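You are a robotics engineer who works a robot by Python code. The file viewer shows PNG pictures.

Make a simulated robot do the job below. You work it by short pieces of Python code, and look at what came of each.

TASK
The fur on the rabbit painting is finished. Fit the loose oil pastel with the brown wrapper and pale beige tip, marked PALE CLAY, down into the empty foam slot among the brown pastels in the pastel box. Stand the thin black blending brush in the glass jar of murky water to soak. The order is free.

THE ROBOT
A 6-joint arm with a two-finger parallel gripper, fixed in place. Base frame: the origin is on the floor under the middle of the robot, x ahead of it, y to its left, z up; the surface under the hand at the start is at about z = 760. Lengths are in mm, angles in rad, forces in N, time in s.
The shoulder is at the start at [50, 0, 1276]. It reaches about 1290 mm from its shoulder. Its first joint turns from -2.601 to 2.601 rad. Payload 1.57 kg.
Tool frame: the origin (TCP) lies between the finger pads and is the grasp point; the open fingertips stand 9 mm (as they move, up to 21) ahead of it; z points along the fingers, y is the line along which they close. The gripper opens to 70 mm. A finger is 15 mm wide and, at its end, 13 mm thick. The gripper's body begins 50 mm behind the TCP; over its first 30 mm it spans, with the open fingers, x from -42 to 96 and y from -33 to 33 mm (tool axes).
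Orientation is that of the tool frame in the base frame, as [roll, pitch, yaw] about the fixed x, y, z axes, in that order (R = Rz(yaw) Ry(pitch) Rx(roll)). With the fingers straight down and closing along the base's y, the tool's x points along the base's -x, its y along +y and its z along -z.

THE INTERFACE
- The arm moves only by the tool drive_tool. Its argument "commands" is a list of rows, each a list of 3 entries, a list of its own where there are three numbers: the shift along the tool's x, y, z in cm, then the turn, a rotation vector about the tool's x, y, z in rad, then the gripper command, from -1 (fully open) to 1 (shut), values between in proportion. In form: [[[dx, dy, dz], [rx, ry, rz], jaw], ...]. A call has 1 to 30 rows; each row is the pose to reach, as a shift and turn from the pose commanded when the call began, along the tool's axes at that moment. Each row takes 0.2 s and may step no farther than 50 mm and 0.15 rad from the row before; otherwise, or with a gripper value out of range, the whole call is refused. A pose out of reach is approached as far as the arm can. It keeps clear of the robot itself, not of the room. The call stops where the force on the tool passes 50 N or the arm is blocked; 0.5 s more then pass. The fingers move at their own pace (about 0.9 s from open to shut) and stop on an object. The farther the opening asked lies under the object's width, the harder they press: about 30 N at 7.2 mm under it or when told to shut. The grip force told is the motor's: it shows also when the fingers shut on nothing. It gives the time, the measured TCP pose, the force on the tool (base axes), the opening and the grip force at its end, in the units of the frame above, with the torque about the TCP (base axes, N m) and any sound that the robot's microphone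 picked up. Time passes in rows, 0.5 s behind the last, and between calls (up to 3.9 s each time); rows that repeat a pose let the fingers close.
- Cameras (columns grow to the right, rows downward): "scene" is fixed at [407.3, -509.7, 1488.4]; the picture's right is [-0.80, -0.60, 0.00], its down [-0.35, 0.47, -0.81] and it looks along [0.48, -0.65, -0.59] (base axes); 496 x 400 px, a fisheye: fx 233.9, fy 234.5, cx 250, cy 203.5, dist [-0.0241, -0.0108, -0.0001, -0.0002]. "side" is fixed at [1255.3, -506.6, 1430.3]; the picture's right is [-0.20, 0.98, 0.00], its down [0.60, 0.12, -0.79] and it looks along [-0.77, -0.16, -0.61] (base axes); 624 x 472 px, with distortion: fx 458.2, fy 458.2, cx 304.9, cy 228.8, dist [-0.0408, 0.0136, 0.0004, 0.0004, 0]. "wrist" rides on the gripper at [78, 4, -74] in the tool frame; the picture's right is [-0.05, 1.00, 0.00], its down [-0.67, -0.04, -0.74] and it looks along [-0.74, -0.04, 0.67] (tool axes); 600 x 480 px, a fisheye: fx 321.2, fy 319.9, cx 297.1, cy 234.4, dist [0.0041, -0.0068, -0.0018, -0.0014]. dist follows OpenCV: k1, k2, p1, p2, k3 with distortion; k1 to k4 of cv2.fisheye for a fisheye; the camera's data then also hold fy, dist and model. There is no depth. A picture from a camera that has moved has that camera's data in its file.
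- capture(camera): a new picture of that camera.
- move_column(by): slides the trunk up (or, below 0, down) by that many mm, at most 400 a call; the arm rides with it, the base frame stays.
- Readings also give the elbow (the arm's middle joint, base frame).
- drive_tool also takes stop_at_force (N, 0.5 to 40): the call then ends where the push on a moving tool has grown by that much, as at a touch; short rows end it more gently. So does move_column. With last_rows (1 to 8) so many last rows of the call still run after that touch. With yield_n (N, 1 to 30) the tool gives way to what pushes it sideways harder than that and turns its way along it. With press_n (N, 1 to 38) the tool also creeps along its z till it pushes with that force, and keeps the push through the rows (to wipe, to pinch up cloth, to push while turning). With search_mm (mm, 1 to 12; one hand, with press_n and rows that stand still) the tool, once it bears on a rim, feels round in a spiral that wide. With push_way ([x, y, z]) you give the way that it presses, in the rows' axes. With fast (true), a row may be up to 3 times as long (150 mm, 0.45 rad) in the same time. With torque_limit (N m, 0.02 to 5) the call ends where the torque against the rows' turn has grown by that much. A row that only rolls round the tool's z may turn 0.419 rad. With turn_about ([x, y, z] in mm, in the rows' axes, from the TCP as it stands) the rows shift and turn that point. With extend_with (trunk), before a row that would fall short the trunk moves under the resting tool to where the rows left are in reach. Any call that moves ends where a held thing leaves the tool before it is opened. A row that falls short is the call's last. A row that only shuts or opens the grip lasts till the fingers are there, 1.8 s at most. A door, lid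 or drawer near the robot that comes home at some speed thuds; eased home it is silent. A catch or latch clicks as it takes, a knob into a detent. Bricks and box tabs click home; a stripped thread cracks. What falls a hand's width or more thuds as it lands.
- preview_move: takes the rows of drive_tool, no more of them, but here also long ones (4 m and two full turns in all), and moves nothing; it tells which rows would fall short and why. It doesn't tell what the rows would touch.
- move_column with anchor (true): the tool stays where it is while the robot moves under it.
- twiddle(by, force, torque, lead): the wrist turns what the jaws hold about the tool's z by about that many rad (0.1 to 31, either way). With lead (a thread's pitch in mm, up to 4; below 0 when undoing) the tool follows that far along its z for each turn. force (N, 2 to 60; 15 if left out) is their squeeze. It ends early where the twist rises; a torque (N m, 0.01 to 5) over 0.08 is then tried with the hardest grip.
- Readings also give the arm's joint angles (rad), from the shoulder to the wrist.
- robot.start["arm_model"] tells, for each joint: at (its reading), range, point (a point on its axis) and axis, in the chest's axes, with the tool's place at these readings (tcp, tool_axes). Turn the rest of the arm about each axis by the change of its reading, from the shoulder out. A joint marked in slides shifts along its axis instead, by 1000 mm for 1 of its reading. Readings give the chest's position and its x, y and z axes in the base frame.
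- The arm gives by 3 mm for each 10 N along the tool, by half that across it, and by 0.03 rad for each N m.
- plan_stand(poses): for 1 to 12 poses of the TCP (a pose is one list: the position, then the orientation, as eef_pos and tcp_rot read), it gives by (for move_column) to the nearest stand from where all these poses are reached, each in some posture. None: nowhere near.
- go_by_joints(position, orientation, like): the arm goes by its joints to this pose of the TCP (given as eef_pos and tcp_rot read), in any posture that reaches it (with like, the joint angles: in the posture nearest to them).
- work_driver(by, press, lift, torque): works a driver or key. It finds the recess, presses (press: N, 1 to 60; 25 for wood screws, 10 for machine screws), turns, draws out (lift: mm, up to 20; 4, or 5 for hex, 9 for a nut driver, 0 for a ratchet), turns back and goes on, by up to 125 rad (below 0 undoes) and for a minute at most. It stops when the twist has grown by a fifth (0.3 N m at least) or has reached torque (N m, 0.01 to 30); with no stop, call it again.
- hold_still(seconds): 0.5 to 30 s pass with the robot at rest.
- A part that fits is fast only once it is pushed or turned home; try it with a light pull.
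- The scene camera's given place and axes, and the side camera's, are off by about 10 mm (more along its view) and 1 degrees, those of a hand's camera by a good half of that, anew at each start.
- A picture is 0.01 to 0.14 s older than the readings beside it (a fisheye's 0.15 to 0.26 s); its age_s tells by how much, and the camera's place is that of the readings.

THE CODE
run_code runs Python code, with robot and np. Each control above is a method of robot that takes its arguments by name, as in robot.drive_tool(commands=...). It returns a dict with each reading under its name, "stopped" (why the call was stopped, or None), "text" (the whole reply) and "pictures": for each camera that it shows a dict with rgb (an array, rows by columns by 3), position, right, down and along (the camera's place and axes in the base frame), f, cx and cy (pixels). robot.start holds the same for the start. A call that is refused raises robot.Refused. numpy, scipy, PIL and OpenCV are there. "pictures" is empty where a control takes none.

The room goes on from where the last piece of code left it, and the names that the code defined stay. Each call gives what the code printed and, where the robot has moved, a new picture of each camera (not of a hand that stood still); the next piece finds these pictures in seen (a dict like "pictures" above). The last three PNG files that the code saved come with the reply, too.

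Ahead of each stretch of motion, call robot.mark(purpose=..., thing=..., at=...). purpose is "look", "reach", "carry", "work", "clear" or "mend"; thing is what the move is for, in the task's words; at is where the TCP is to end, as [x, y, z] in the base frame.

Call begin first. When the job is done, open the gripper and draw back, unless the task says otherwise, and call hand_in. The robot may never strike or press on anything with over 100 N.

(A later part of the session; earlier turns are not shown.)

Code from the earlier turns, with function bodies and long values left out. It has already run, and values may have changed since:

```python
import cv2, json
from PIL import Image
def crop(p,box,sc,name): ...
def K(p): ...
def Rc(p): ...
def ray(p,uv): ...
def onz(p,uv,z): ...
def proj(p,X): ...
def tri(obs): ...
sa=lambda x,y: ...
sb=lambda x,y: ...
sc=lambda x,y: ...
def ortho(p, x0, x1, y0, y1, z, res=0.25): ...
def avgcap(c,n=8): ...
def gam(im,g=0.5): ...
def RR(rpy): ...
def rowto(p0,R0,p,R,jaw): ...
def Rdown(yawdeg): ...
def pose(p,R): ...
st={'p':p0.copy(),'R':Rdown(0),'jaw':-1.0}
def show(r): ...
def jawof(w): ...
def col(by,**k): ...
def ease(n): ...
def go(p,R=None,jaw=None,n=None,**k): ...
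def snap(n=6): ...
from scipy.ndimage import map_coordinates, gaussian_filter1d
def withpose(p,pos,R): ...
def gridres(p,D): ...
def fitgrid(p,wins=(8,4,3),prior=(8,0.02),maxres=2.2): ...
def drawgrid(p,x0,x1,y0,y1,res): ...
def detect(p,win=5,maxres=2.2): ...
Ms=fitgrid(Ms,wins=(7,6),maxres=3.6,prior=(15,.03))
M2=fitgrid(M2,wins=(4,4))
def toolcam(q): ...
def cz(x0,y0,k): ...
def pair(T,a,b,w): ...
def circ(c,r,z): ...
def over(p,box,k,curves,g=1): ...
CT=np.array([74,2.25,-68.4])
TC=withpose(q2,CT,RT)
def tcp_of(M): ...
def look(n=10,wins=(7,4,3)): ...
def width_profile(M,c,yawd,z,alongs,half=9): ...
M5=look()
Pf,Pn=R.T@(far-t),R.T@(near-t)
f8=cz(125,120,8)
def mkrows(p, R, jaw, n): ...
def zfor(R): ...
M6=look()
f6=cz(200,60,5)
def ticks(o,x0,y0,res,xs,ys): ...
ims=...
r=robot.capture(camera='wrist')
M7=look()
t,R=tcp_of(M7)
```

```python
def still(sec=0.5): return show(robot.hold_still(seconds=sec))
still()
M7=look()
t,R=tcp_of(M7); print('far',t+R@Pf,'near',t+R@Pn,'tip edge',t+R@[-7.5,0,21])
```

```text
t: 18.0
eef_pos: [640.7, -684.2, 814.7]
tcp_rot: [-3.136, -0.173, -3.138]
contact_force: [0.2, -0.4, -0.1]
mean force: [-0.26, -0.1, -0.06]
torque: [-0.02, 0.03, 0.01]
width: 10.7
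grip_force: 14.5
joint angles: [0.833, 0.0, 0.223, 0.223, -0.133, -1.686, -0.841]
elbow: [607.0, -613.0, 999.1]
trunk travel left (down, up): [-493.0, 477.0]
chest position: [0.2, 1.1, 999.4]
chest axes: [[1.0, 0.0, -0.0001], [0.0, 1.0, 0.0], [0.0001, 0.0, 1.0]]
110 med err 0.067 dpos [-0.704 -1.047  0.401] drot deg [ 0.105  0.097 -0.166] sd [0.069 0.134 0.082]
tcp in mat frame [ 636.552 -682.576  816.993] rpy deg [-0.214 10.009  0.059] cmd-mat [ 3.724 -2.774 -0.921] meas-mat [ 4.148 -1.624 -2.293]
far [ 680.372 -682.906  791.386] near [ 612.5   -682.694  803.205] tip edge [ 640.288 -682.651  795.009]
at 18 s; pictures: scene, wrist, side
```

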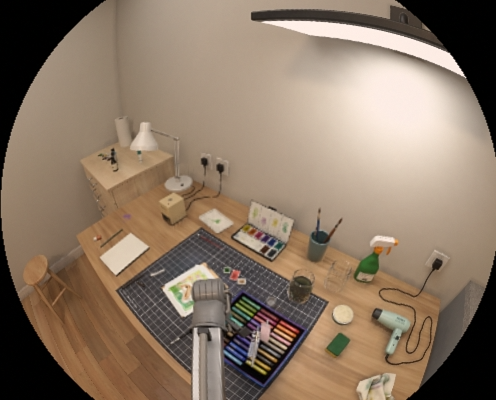

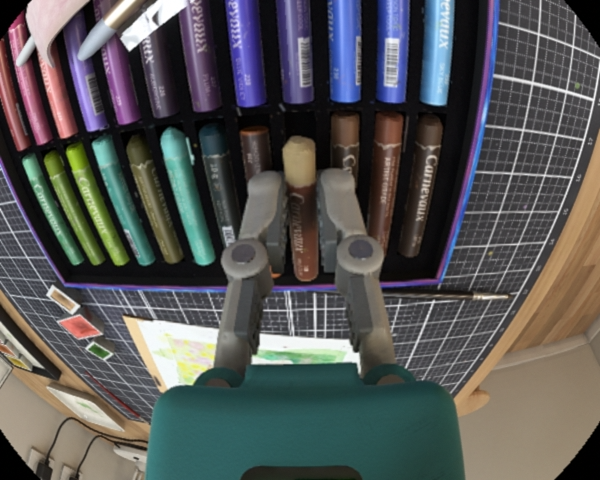

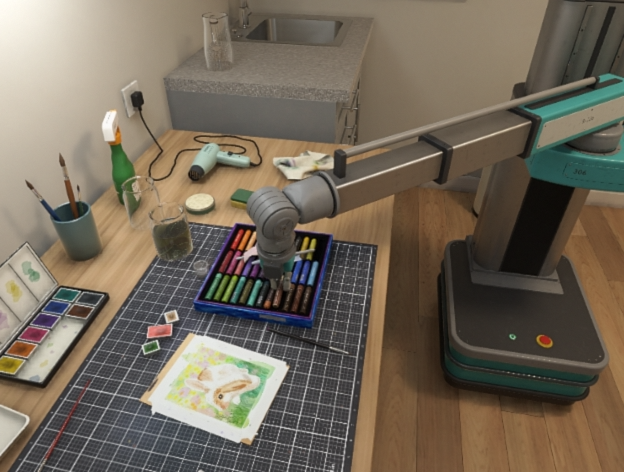

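```python
col(-6.3,stop_at_force=2.5)
still()
off=np.array([4.1,-1.7,-2.2])
M8=look()
t,R=tcp_of(M8); print('far',t+R@Pf,'near',t+R@Pn,'tip edge',t+R@[-7.5,0,21])
crop(gam(M8['fl'],0.55),(200,80,420,300),5,'a.png')
S=avgcap('side'); crop(gam(S['fl'],.6),(245,255,315,325),14,'b.png')
```

```text
t: 19.3
eef_pos: [640.7, -683.7, 808.8]
tcp_rot: [-3.134, -0.173, -3.138]
contact_force: [-0.1, 0.8, 4.5]
torque: [-0.04, 0.0, 0.01]
width: 10.7
grip_force: 15.4
joint angles: [0.831, 0.0, 0.223, 0.223, -0.133, -1.684, -0.841]
elbow: [605.4, -607.8, 990.3]
trunk travel left (down, up): [-487.0, 483.0]
chest position: [-0.6, 0.1, 991.3]
chest axes: [[1.0, 0.0, 0.0002], [0.0, 1.0, -0.0003], [-0.0002, 0.0003, 1.0]]
stopped: the force on the tool changed by as much as was asked; the commanded pose is now the measured one
t: 19.8
eef_pos: [640.7, -683.7, 808.8]
tcp_rot: [-3.134, -0.173, -3.138]
contact_force: [0.0, 1.1, 4.2]
mean force: [-0.14, 0.86, 4.25]
torque: [-0.03, -0.02, 0.04]
width: 10.7
grip_force: 14.6
joint angles: [0.831, 0.0, 0.223, 0.223, -0.133, -1.684, -0.841]
elbow: [605.4, -607.8, 990.3]
trunk travel left (down, up): [-487.0, 483.0]
chest position: [-0.7, 0.1, 991.2]
chest axes: [[1.0, 0.0, 0.0002], [0.0, 1.0, -0.0003], [-0.0002, 0.0003, 1.0]]
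100 med err 0.059 dpos [ 0.225 -0.127 -0.135] drot deg [ 0.088  0.092 -0.176] sd [0.079 0.137 0.087]
tcp in mat frame [ 636.689 -682.192  810.764] rpy deg [-0.345 10.004  0.045] cmd-mat [ 3.588 -3.158 -0.591] meas-mat [ 4.011 -1.508 -1.964]
far [ 680.511 -682.572  785.161] near [ 612.638 -682.344  796.973] tip edge [ 640.427 -682.315  788.78 ]
at 20 s; pictures: scene, wrist, side, a.png, b.png
```

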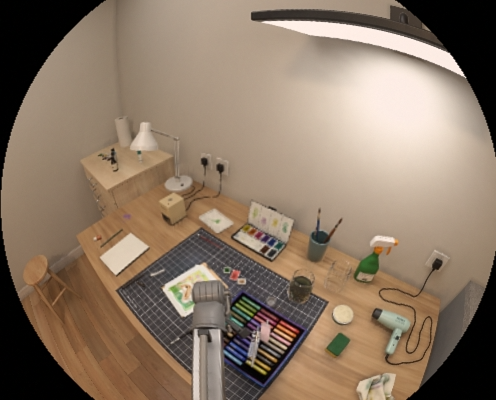

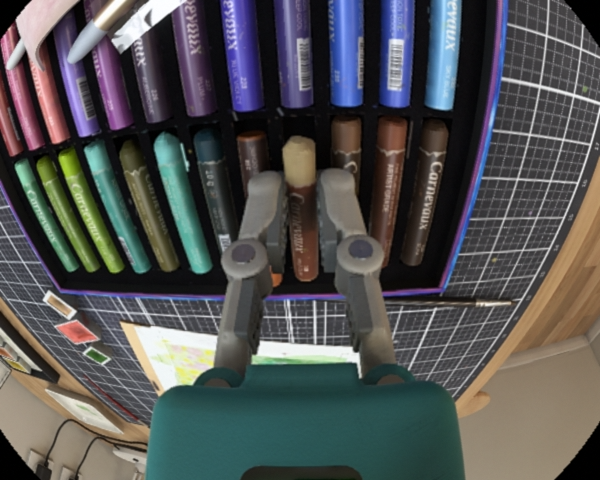

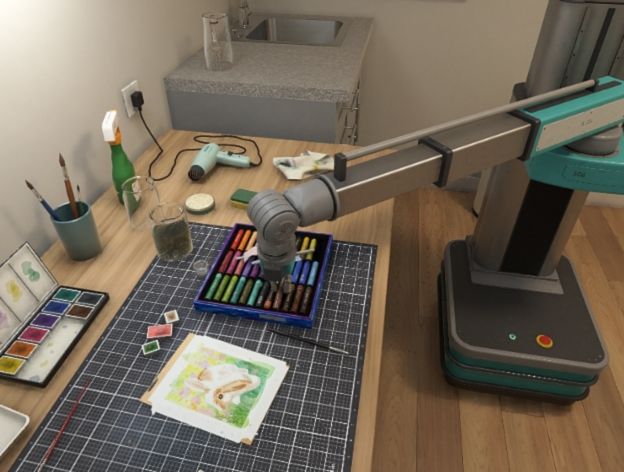

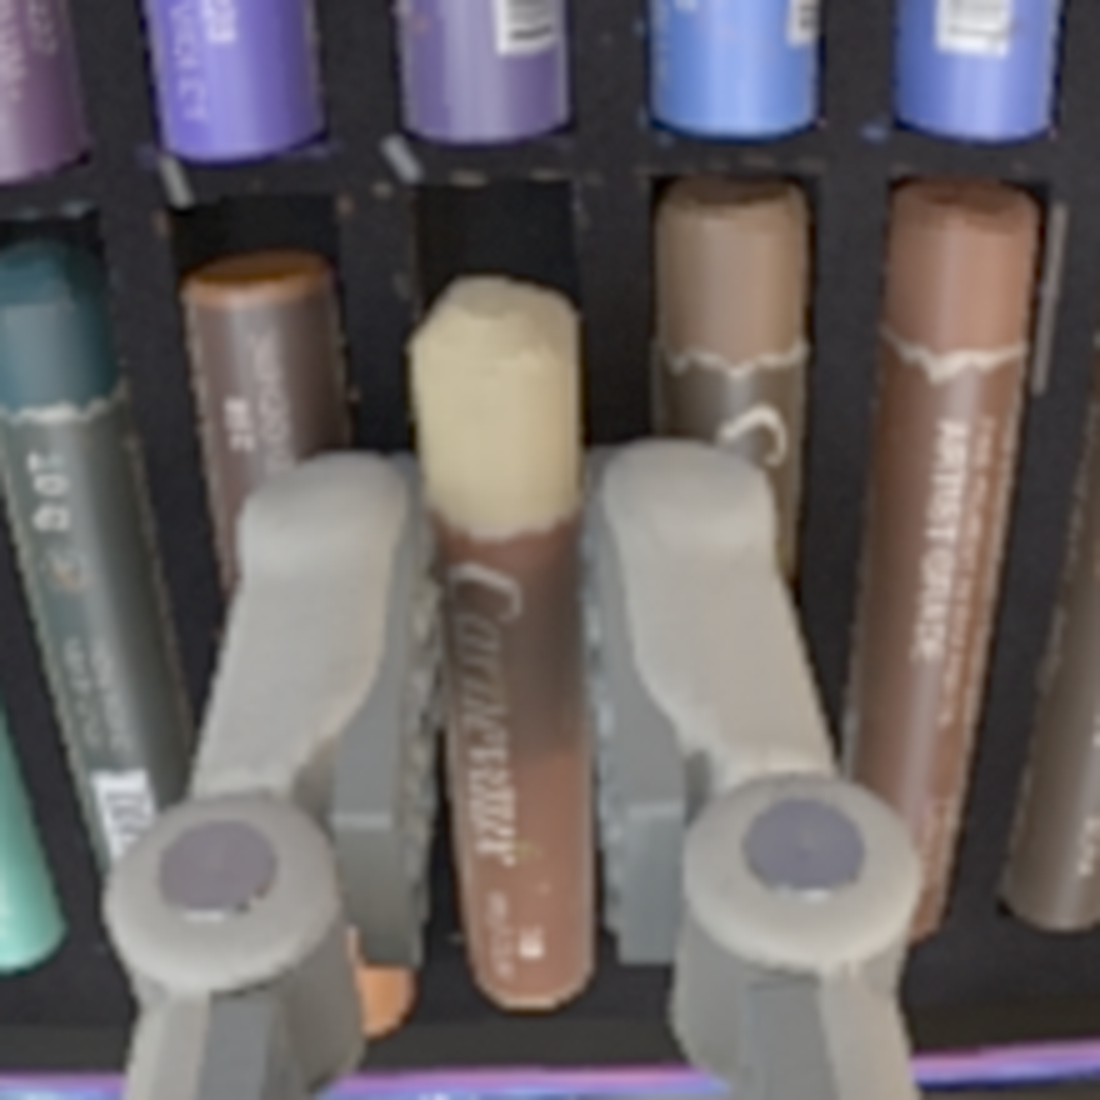

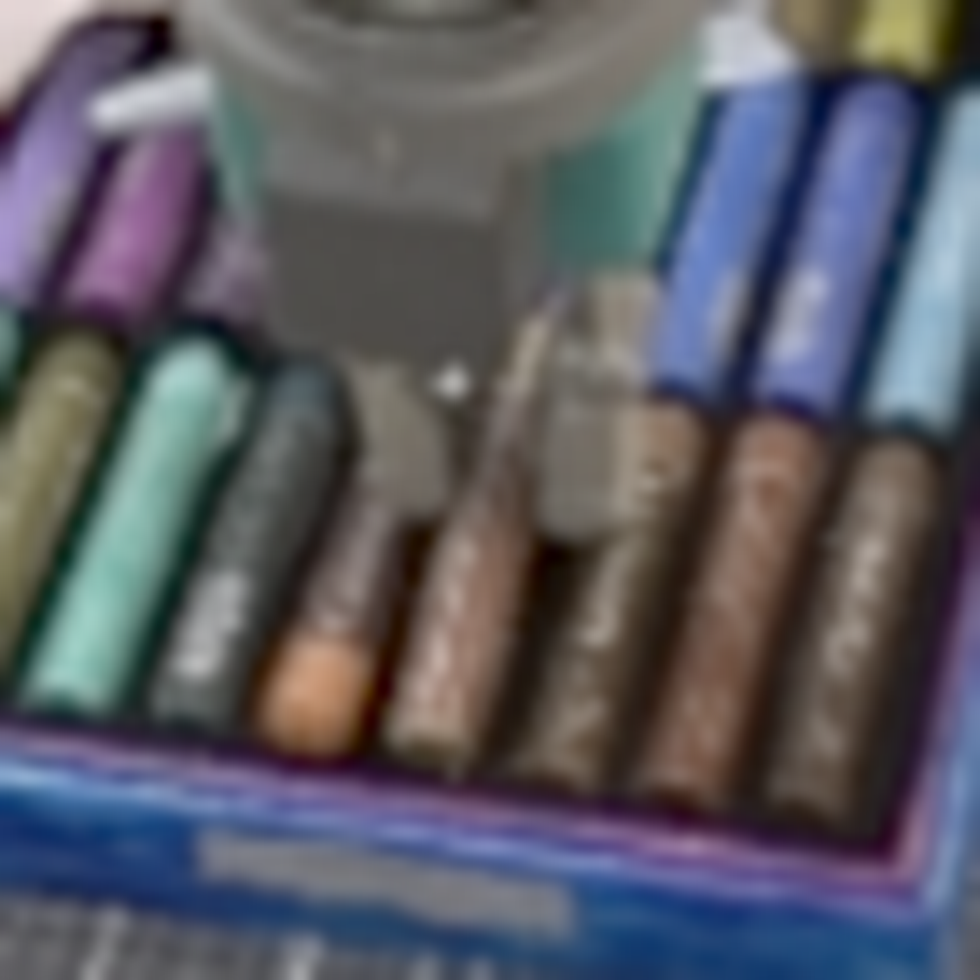

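```python
def big(im,box,k): return np.array(Image.fromarray(im).crop(box).resize(((box[2]-box[0])*k,(box[3]-box[1])*k),Image.BICUBIC))
Image.fromarray(np.hstack([big(gam(m['fl'],.5),(282,235,332,295),12) for m in (M7,M8)])).save('a.png')
for m in (M5,M6,M7,M8):
    c=m['fl'][258:288,305:308].mean(1); print(np.round(c[:,0]-c[:,2]).astype(int)[14:], np.round(c[:,2]).astype(int)[4:16])
def xz(v,u=306.,z=None,x=None):
    d=ray(TC,(u,v)); k=(z-CT[2])/d[2] if z is not None else (x-CT[0])/d[0]; return CT+k*d
print(xz(280,x=-47.6),xz(281,x=-47.6))
```

```text
[56 57 58 58 58 59 60 64 69 74 77 78 78 78 78 78] [ 49  48  49  60  74  86 103 122 132  85  52  49]
[58 61 62 63 63 64 64 58 44 21  3 -4 -5 -5 -4 -4] [ 52  51  52  65  82  95 114 136 146  94  56  52]
[ 56  58  59  60  60  61  61  58  47  29  13   3  -3 -10 -22 -42] [ 49  49  50  62  78  92 110 131 140  90  54  49]
[58 60 62 62 63 64 64 61 51 33 15  5  2  1  2  2] [ 47  47  48  61  77  92 110 131 140  88  52  48]
[-47.6    -0.211  11.788] [-47.6    -0.22   11.244]
at 20 s; pictures: a.png
```

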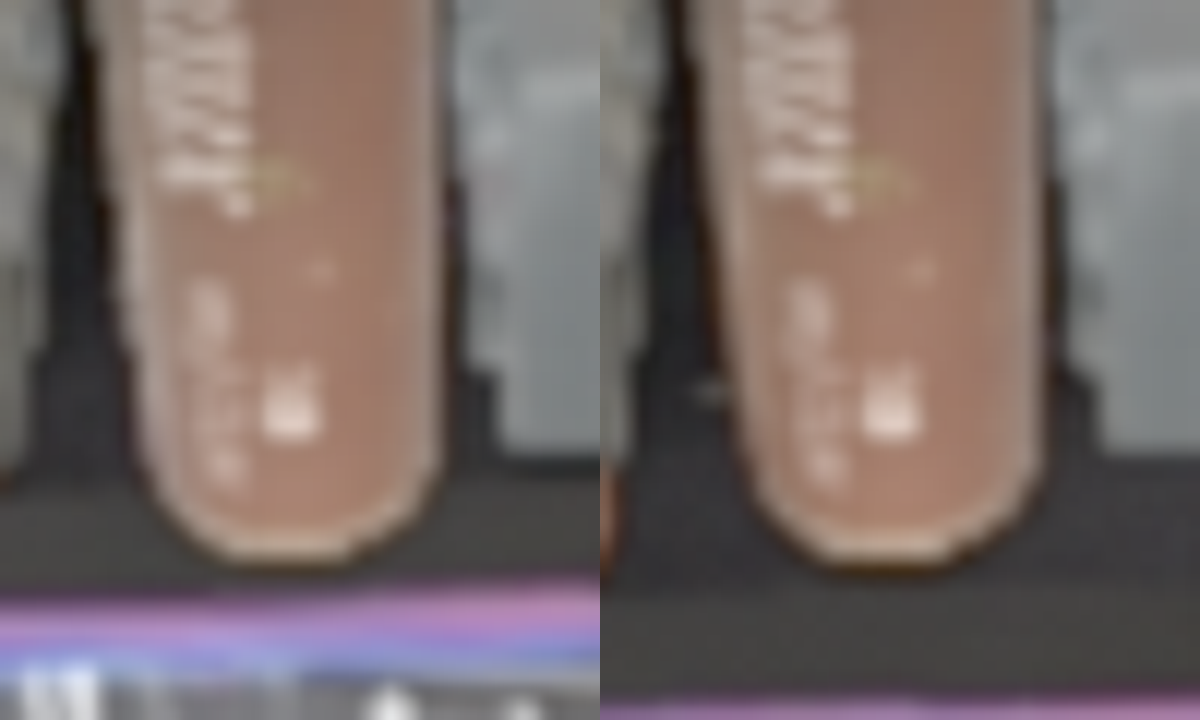

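```python
def sync():
    r=st['last']; st['p']=np.array(r['eef_pos']); st['R']=RR(r['tcp_rot'])
sync()
robot.mark(purpose='clear',thing='loose oil pastel marked PALE CLAY',at=[640.7,-684.,810.])
col(1.3)
go(st['p'],jaw=jawof(16),n=2)
M9=look()
crop(gam(M9['fl'],0.55),(200,80,420,300),5,'a.png')
S=avgcap('side'); crop(gam(S['fl'],.6),(245,255,315,325),14,'b.png')
```

```text
t: 20.4
eef_pos: [640.6, -685.3, 811.1]
tcp_rot: [-3.136, -0.173, -3.138]
contact_force: [0.5, 0.4, 0.1]
torque: [-0.01, 0.0, 0.01]
width: 10.7
grip_force: 14.4
joint angles: [0.831, 0.0, 0.223, 0.223, -0.133, -1.686, -0.841]
elbow: [606.9, -610.2, 995.8]
trunk travel left (down, up): [-489.0, 481.0]
chest position: [-0.6, 0.1, 994.1]
chest axes: [[1.0, 0.0, -0.0001], [0.0, 1.0, 0.0001], [0.0001, -0.0001, 1.0]]
t: 21.2
eef_pos: [640.5, -685.4, 811.1]
tcp_rot: [-3.136, -0.173, -3.138]
contact_force: [1.1, -0.5, 0.1]
mean force: [-0.21, 0.04, -0.03]
torque: [-0.01, -0.03, -0.01]
width: 16.1
grip_force: 0.0
joint angles: [0.831, 0.0, 0.223, 0.223, -0.133, -1.686, -0.841]
elbow: [606.9, -610.2, 995.8]
joints allow a turn about the tool's z of: [3.84, -2.094]
trunk travel left (down, up): [-489.0, 481.0]
chest position: [-0.6, 0.2, 994.0]
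chest axes: [[1.0, 0.0, -0.0001], [0.0, 1.0, 0.0], [0.0001, 0.0, 1.0]]
105 med err 0.066 dpos [ 0.553  1.393 -0.508] drot deg [ 0.078  0.109 -0.164] sd [0.073 0.138 0.084]
tcp in mat frame [ 636.793 -682.373  812.672] rpy deg [-0.241 10.021  0.056] cmd-mat [ 3.907 -1.327 -2.572] meas-mat [ 3.707 -3.027 -1.572]
at 21 s; pictures: scene, wrist, side, a.png, b.png
```

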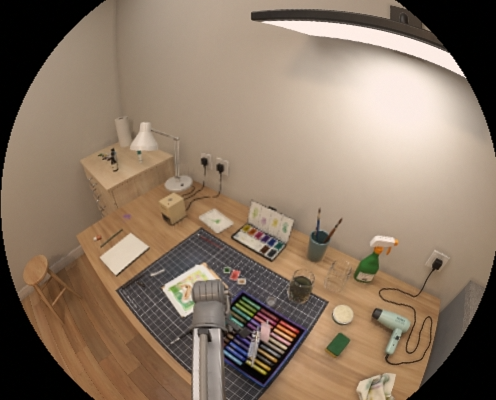

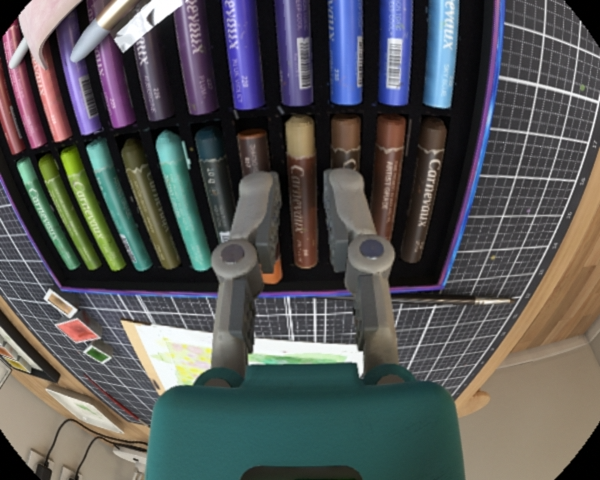

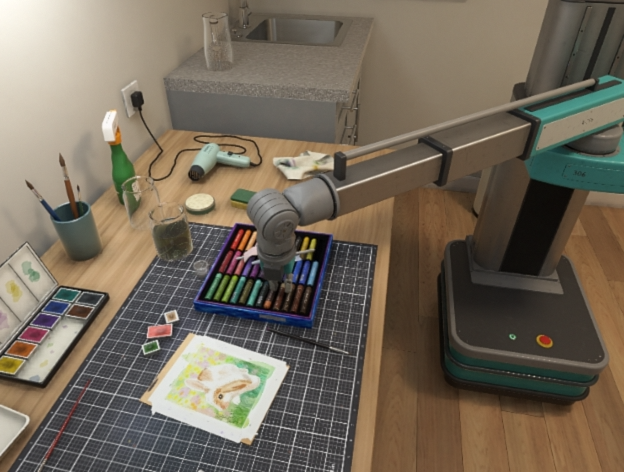

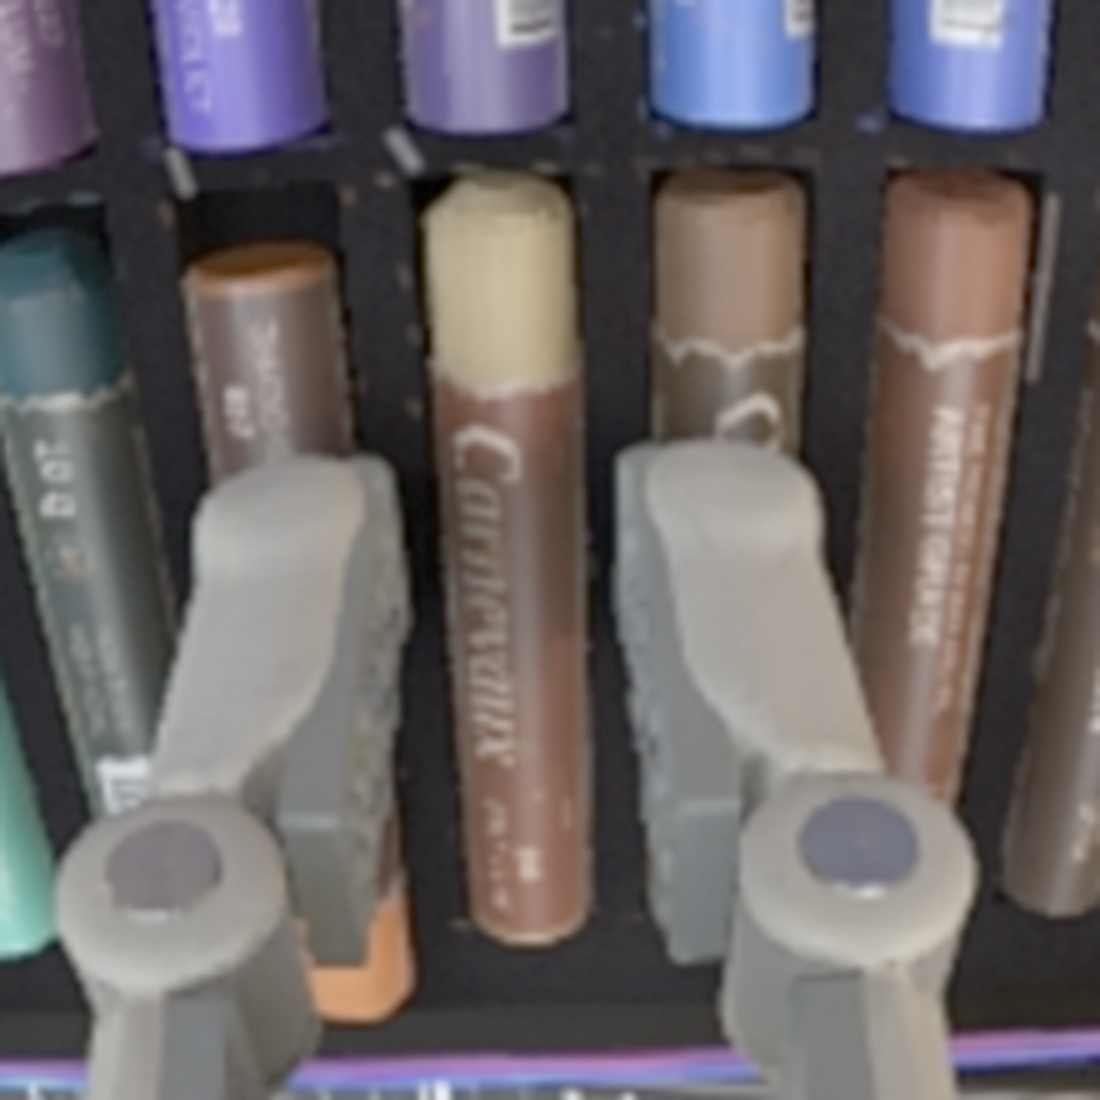

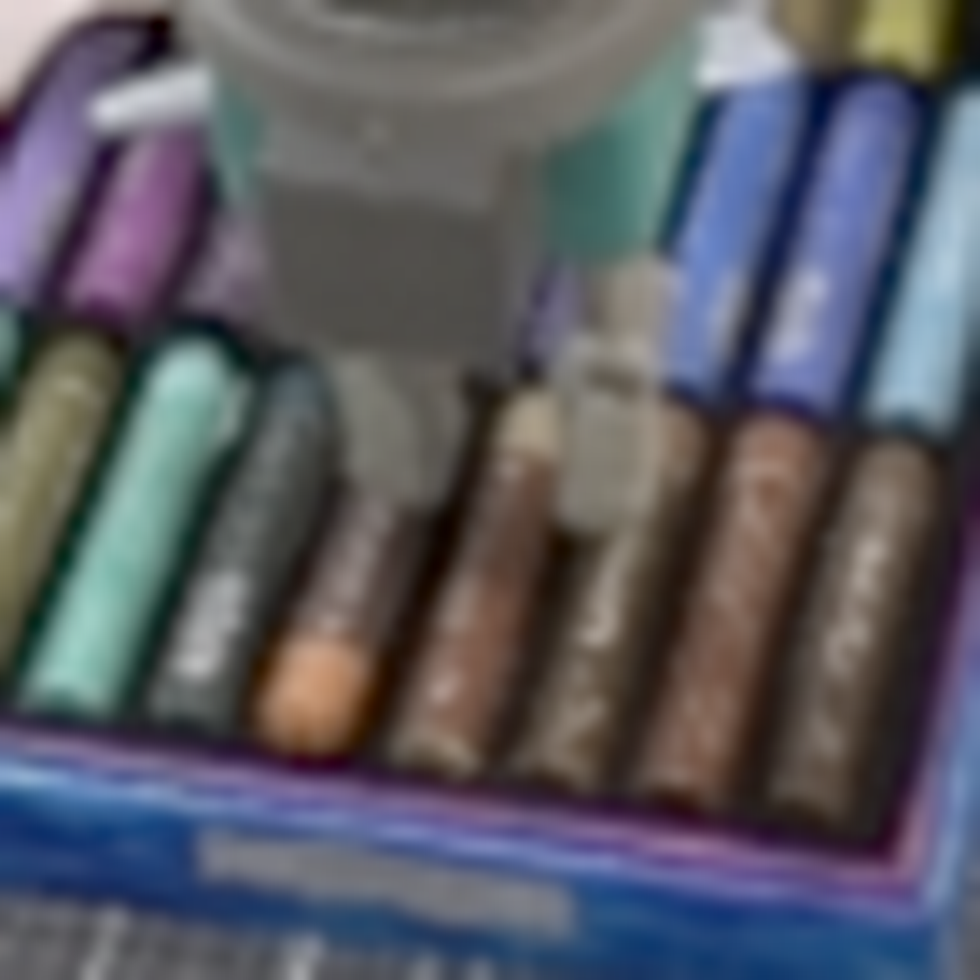

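```python
M9=look(24)
def edges(M,yc,z,xs,half=8):
    o=np.arange(-half,half,.05); out=[]
    for x in xs:
        X=np.array([x,yc,z])+o[:,None,None]*np.array([0,1.,0])+np.linspace(-2,2,9)[None,:,None]*np.array([1.,0,0])
        uv=proj(M,X.reshape(-1,3)).reshape(len(o),9,2).astype(np.float32)
        I=cv2.remap(M['fl'],uv[...,0],uv[...,1],cv2.INTER_CUBIC).mean(1)@[.3,.59,.11]; gI=np.gradient(gaussian_filter1d(I,3))
        a=o[:70][gI[:70].argmax()]; b=o[-70:][gI[-70:].argmin()]; out.append((x,yc+(a+b)/2,b-a))
    return np.array(out).T
for yc in (-682.7,-665.6,-648.5): print(edges(M9,yc,781.5,[618,627,634,650,660,670,677]))
f9=cz(200,80,5)
for z in (780.5,781.5,782.5,783.5,785):
    a=onz(M9,f9(499,190),z); b=onz(M9,f9(530,944),z+5.4); print(z,a,b,b[0]-a[0])
print('held', xz(281.2,z=17.65-5.4), xz(f9(495,298)[1],u=298.5,z=17.7))
print('neighbour far end',onz(M9,f9(1060,913),786.9))
Image.fromarray(np.hstack([gam(ortho(m,595,705,-725,-620,784,0.15),.55) for m in (M9,withpose(S,Ms['position'],Rc(Ms)))])).save('a.png')
```

```text
105 med err 0.065 dpos [ 0.561  1.384 -0.502] drot deg [ 0.079  0.112 -0.162] sd [0.072 0.137 0.084]
tcp in mat frame [ 636.798 -682.378  812.675] rpy deg [-0.24  10.024  0.058] cmd-mat [ 3.902 -1.322 -2.575] meas-mat [ 3.702 -3.022 -1.575]
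[[ 618.     627.     634.     650.     660.     670.     677.   ]
 [-682.5   -682.375 -682.45  -682.6   -682.525 -682.675 -682.5  ]
 [  10.4     11.25    11.3     11.3     11.65    11.25    11.4  ]]
[[ 618.     627.     634.     650.     660.     670.     677.   ]
 [-665.75  -665.775 -665.95  -666.6   -666.75  -664.75  -665.45 ]
 [  10.7     11.35    12.      13.5     12.3     13.8     11.5  ]]
[[ 618.     627.     634.     650.     660.     670.     677.   ]
 [-648.7   -648.85  -648.875 -648.05  -649.05  -648.075 -647.175]
 [  10.9     11.9     11.75    10.      12.       9.95    12.85 ]]
780.5 [ 611.213 -682.288  780.5  ] [ 680.978 -682.703  785.9  ] 69.76447646586792
781.5 [ 610.898 -682.267  781.5  ] [ 679.995 -682.677  786.9  ] 69.09659318249328
782.5 [ 610.584 -682.246  782.5  ] [ 679.012 -682.651  787.9  ] 68.42870989911887
783.5 [ 610.269 -682.224  783.5  ] [ 678.03  -682.625  788.9  ] 67.76082661574424
785 [ 609.797 -682.193  785.   ] [ 676.556 -682.585  790.4  ] 66.75900169068245
held [-49.304  -0.257  12.25 ] [21.55  -0.045 17.7  ]
neighbour far end [ 678.822 -632.383  786.9  ]
at 21 s; pictures: a.png
```

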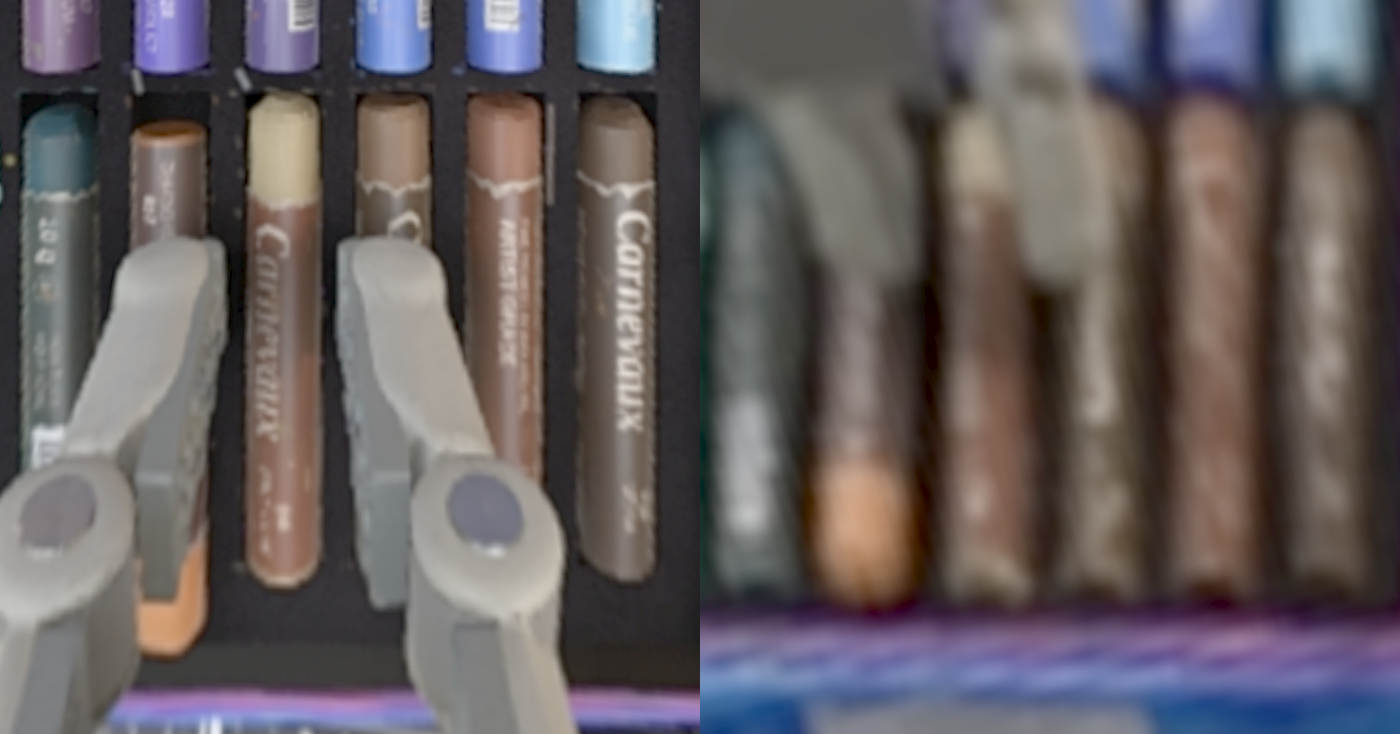

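```python
ims=[ticks(gam(ortho(m,690,765,-705,-515,765.3,0.15),.6),690,-705,.15,[700,720,740],[-680,-640,-600,-560]) for m in (M6,M2,Ms)]
Image.fromarray(np.vstack(ims)).save('a.png')
# finger's outer outline, from the picture with 26.2 mm opening
f_=cz(190,150,5)
for uv in [(935,140),(945,200),(965,280),(990,350),(1015,420),(1110,520)]:
    for x in (0,7): 
        d=ray(TC,f_(*uv)); X=CT+d*(x-CT[0])/d[0]; print(uv,x,X-[0,13.1,0],end=' | ')
    print()
Image.fromarray(np.vstack([ticks(gam(ortho(m,680,720,-705,-590,787,0.1),.6),680,-705,.1,[700],[-640]) for m in (M6,Ms)])).save('b.png')
```

```text
(935, 140) 0 [ 0.    14.861 24.232] | (935, 140) 7 [ 7.    12.429 15.47 ] | 
(945, 200) 0 [ 0.    14.311 17.325] | (945, 200) 7 [ 7.    11.931  9.216] | 
(965, 280) 0 [ 0.    14.159  8.978] | (965, 280) 7 [ 7.    11.793  1.658] | 
(990, 350) 0 [ 0.    14.584  2.335] | (990, 350) 7 [ 7.    12.178 -4.356] | 
(1015, 420) 0 [ 0.    15.019 -3.786] | (1015, 420) 7 [ 7.    12.572 -9.898] | 
(1110, 520) 0 [  0.     19.364 -12.012] | (1110, 520) 7 [  7.     16.506 -17.346] |
at 21 s; pictures: a.png, b.png
```

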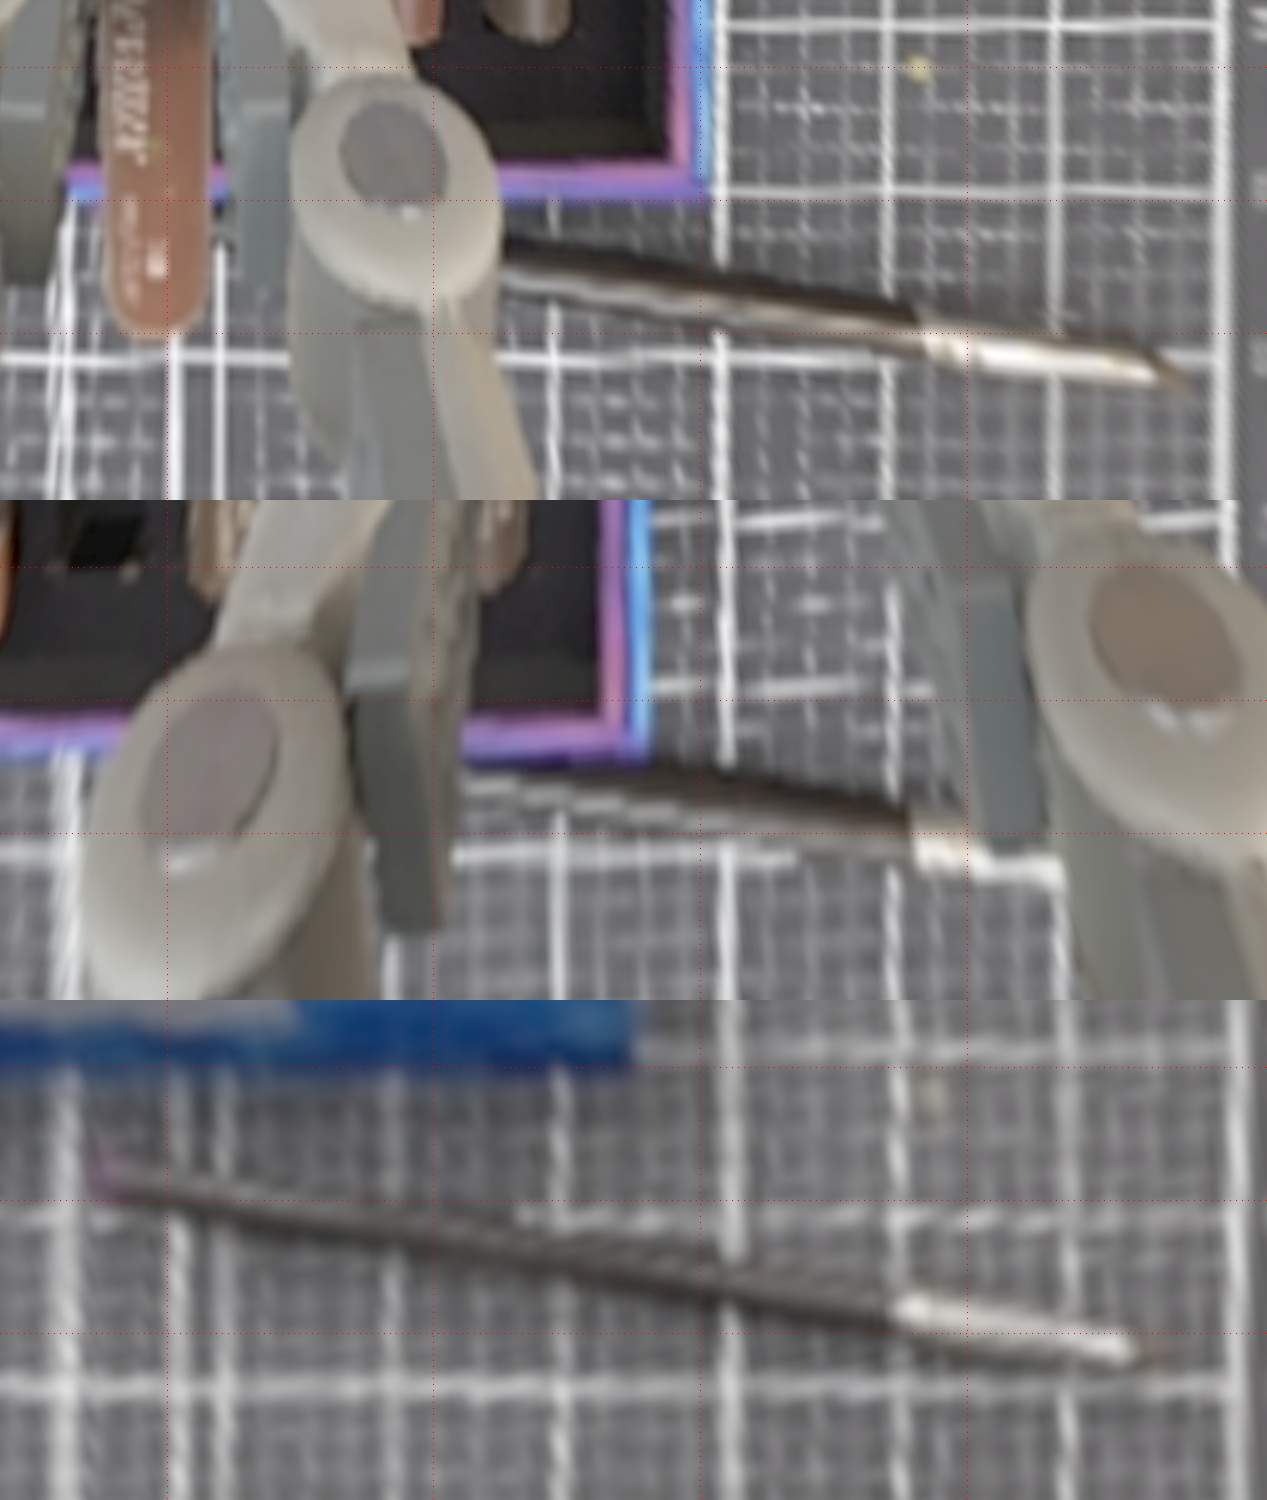

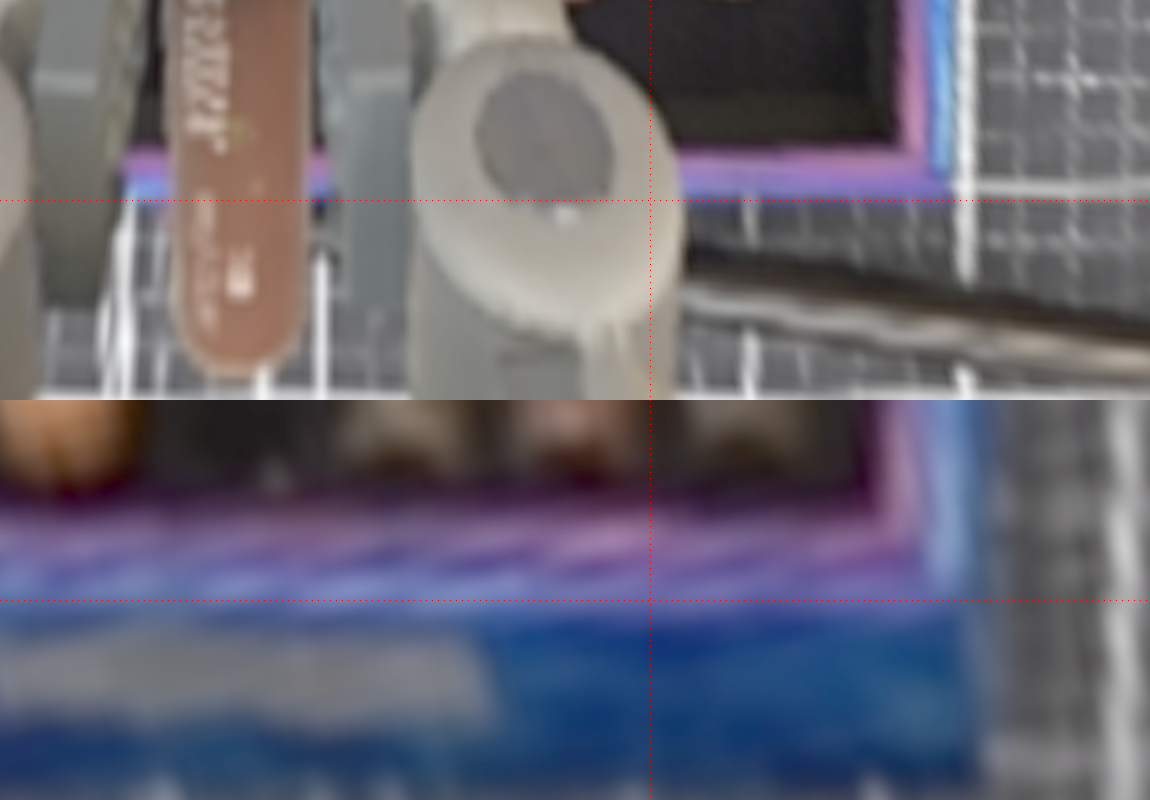

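```python
robot.mark(purpose='clear',thing='loose oil pastel marked PALE CLAY',at=[640.5,-685.,824.])
col(13)
robot.mark(purpose='reach',thing='thin black blending brush',at=[731.,-641.5,782.5])
Rb=Rdown(79.9)
go([726.6+4.4,-640.0-0.7,zfor(Rb)],Rb,jaw=jawof(12.8))
off=np.array([4.5,-1.5,-1.7])
M10=look()
t,R=tcp_of(M10)
Image.fromarray(ticks(gam(ortho(M10,690,765,-705,-515,765.8,0.15),.6),690,-705,.15,[700,720,740],[-680,-640,-600,-560])).save('a.png')
crop(gam(M10['fl'],0.6),(200,20,420,320),4,'b.png')
```

```text
t: 22.1
eef_pos: [641.1, -685.5, 822.1]
tcp_rot: [-3.136, -0.173, -3.138]
contact_force: [0.2, 0.3, -0.9]
torque: [-0.03, 0.02, 0.01]
width: 16.1
grip_force: 0.1
joint angles: [0.831, 0.0, 0.223, 0.223, -0.133, -1.686, -0.841]
elbow: [607.4, -610.9, 1010.8]
trunk travel left (down, up): [-502.0, 468.0]
chest position: [-0.1, -0.5, 1006.0]
chest axes: [[1.0, 0.0, -0.0001], [0.0, 1.0, 0.0001], [0.0001, -0.0001, 1.0]]
t: 25.7
eef_pos: [731.8, -641.8, 820.8]
tcp_rot: [-3.141, 0.003, -1.747]
contact_force: [0.7, 0.5, 0.0]
torque: [-0.01, -0.03, 0.01]
width: 12.6
grip_force: 0.1
joint angles: [0.756, 0.0, 0.229, 0.229, 0.002, -1.573, -2.149]
elbow: [659.2, -570.9, 1005.9]
joints allow a turn about the tool's z of: [5.061, -0.873]
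trunk travel left (down, up): [-502.0, 468.0]
chest position: [-0.0, -0.4, 1005.9]
chest axes: [[1.0, 0.0, -0.0002], [0.0, 1.0, 0.0], [0.0002, 0.0, 1.0]]
134 med err 0.046 dpos [-0.776 -0.765 -0.699] drot deg [ 0.14  -0.063 -0.351] sd [0.068 0.075 0.103]
tcp in mat frame [ 727.045 -640.994  821.996] rpy deg [-0.071 -0.321 79.553] cmd-mat [ 3.955  0.294 -1.677] meas-mat [ 4.755 -0.806 -1.196]
at 26 s; pictures: scene, wrist, side, a.png, b.png
```

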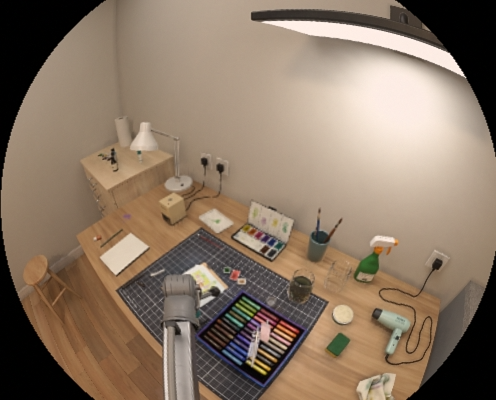

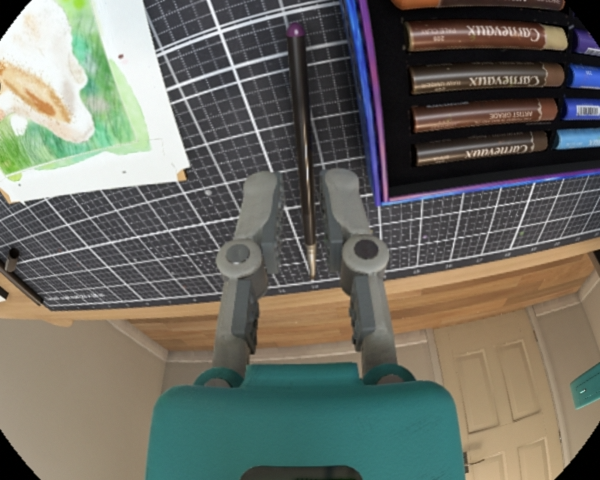

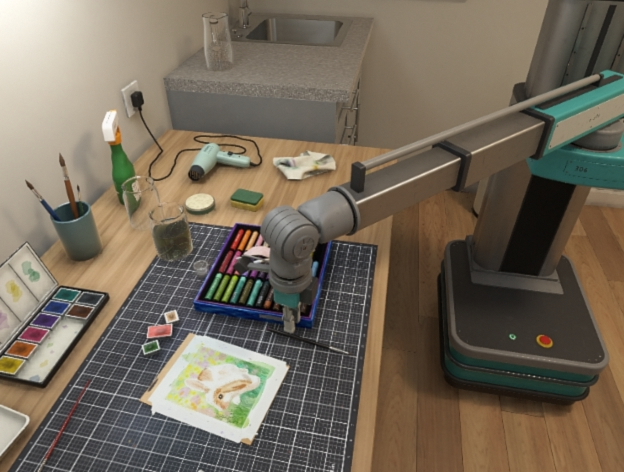

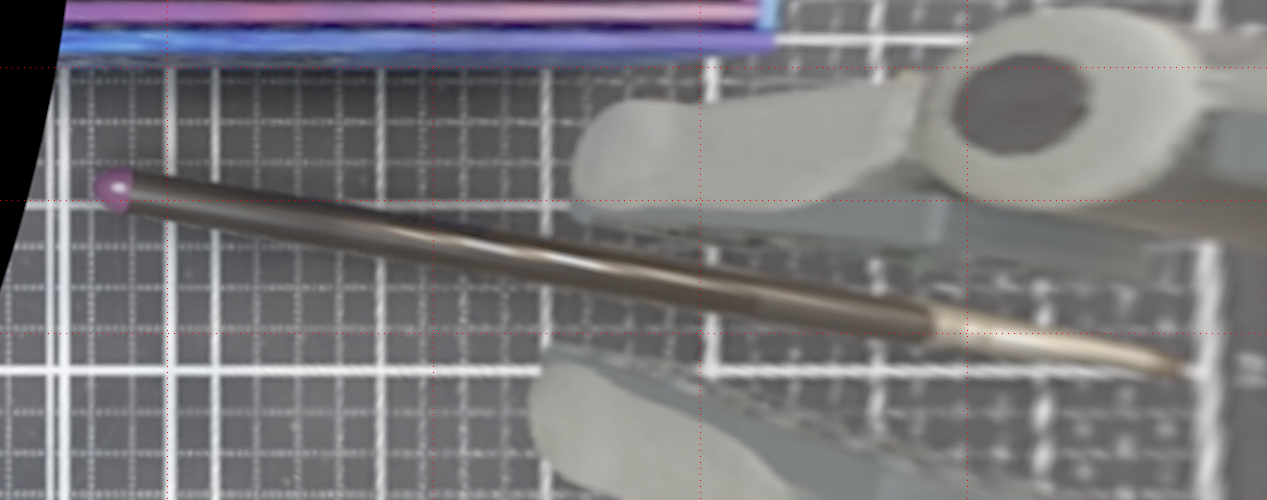

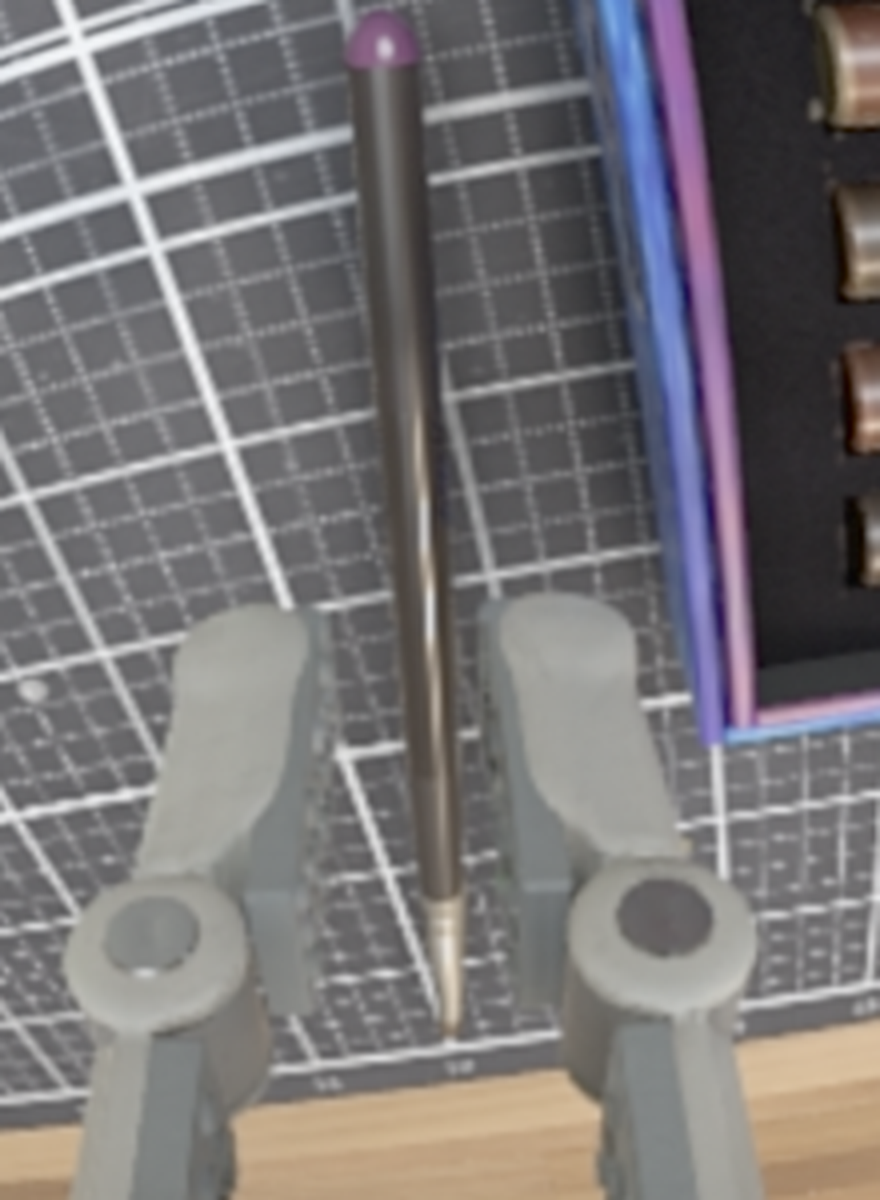

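```python
col(-36.7)
go(st['p'],jaw=jawof(2.0),n=2)
off=np.array([4.7,-1.,-1.5])
M11=look()
crop(gam(M11['fl'],0.6),(200,50,420,330),4,'a.png')
```

```text
t: 26.8
eef_pos: [732.9, -640.8, 784.1]
tcp_rot: [3.141, 0.001, -1.75]
contact_force: [0.0, -0.5, 6.9]
torque: [-0.02, 0.01, -0.02]
width: 12.6
grip_force: 0.1
joint angles: [0.756, 0.0, 0.229, 0.229, 0.002, -1.573, -2.149]
elbow: [660.6, -574.0, 968.6]
trunk travel left (down, up): [-465.0, 505.0]
chest position: [-0.5, 0.1, 969.5]
chest axes: [[1.0, 0.0, 0.0003], [0.0, 1.0, -0.0003], [-0.0003, 0.0003, 1.0]]
t: 27.8
eef_pos: [732.6, -640.8, 783.9]
tcp_rot: [3.139, 0.003, -1.75]
contact_force: [0.8, -1.4, 4.4]
mean force: [0.25, -0.3, 5.33]
torque: [-0.03, -0.05, 0.0]
width: 7.6
grip_force: 26.4
joint angles: [0.756, 0.0, 0.229, 0.229, 0.002, -1.574, -2.149]
elbow: [660.6, -574.0, 968.6]
joints allow a turn about the tool's z of: [5.061, -0.873]
trunk travel left (down, up): [-465.0, 505.0]
chest position: [-0.4, 0.1, 969.4]
chest axes: [[1.0, 0.0, 0.0002], [0.0, 1.0, -0.0002], [-0.0002, 0.0002, 1.0]]
107 med err 0.045 dpos [-0.455 -1.034  0.021] drot deg [ 0.036 -0.038  0.002] sd [0.066 0.055 0.089]
tcp in mat frame [ 727.487 -640.791  785.477] rpy deg [ 0.117 -0.214 79.735] cmd-mat [ 3.513  0.091 -1.858] meas-mat [ 5.113 -0.009 -1.577]
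at 28 s; pictures: scene, wrist, side, a.png
```

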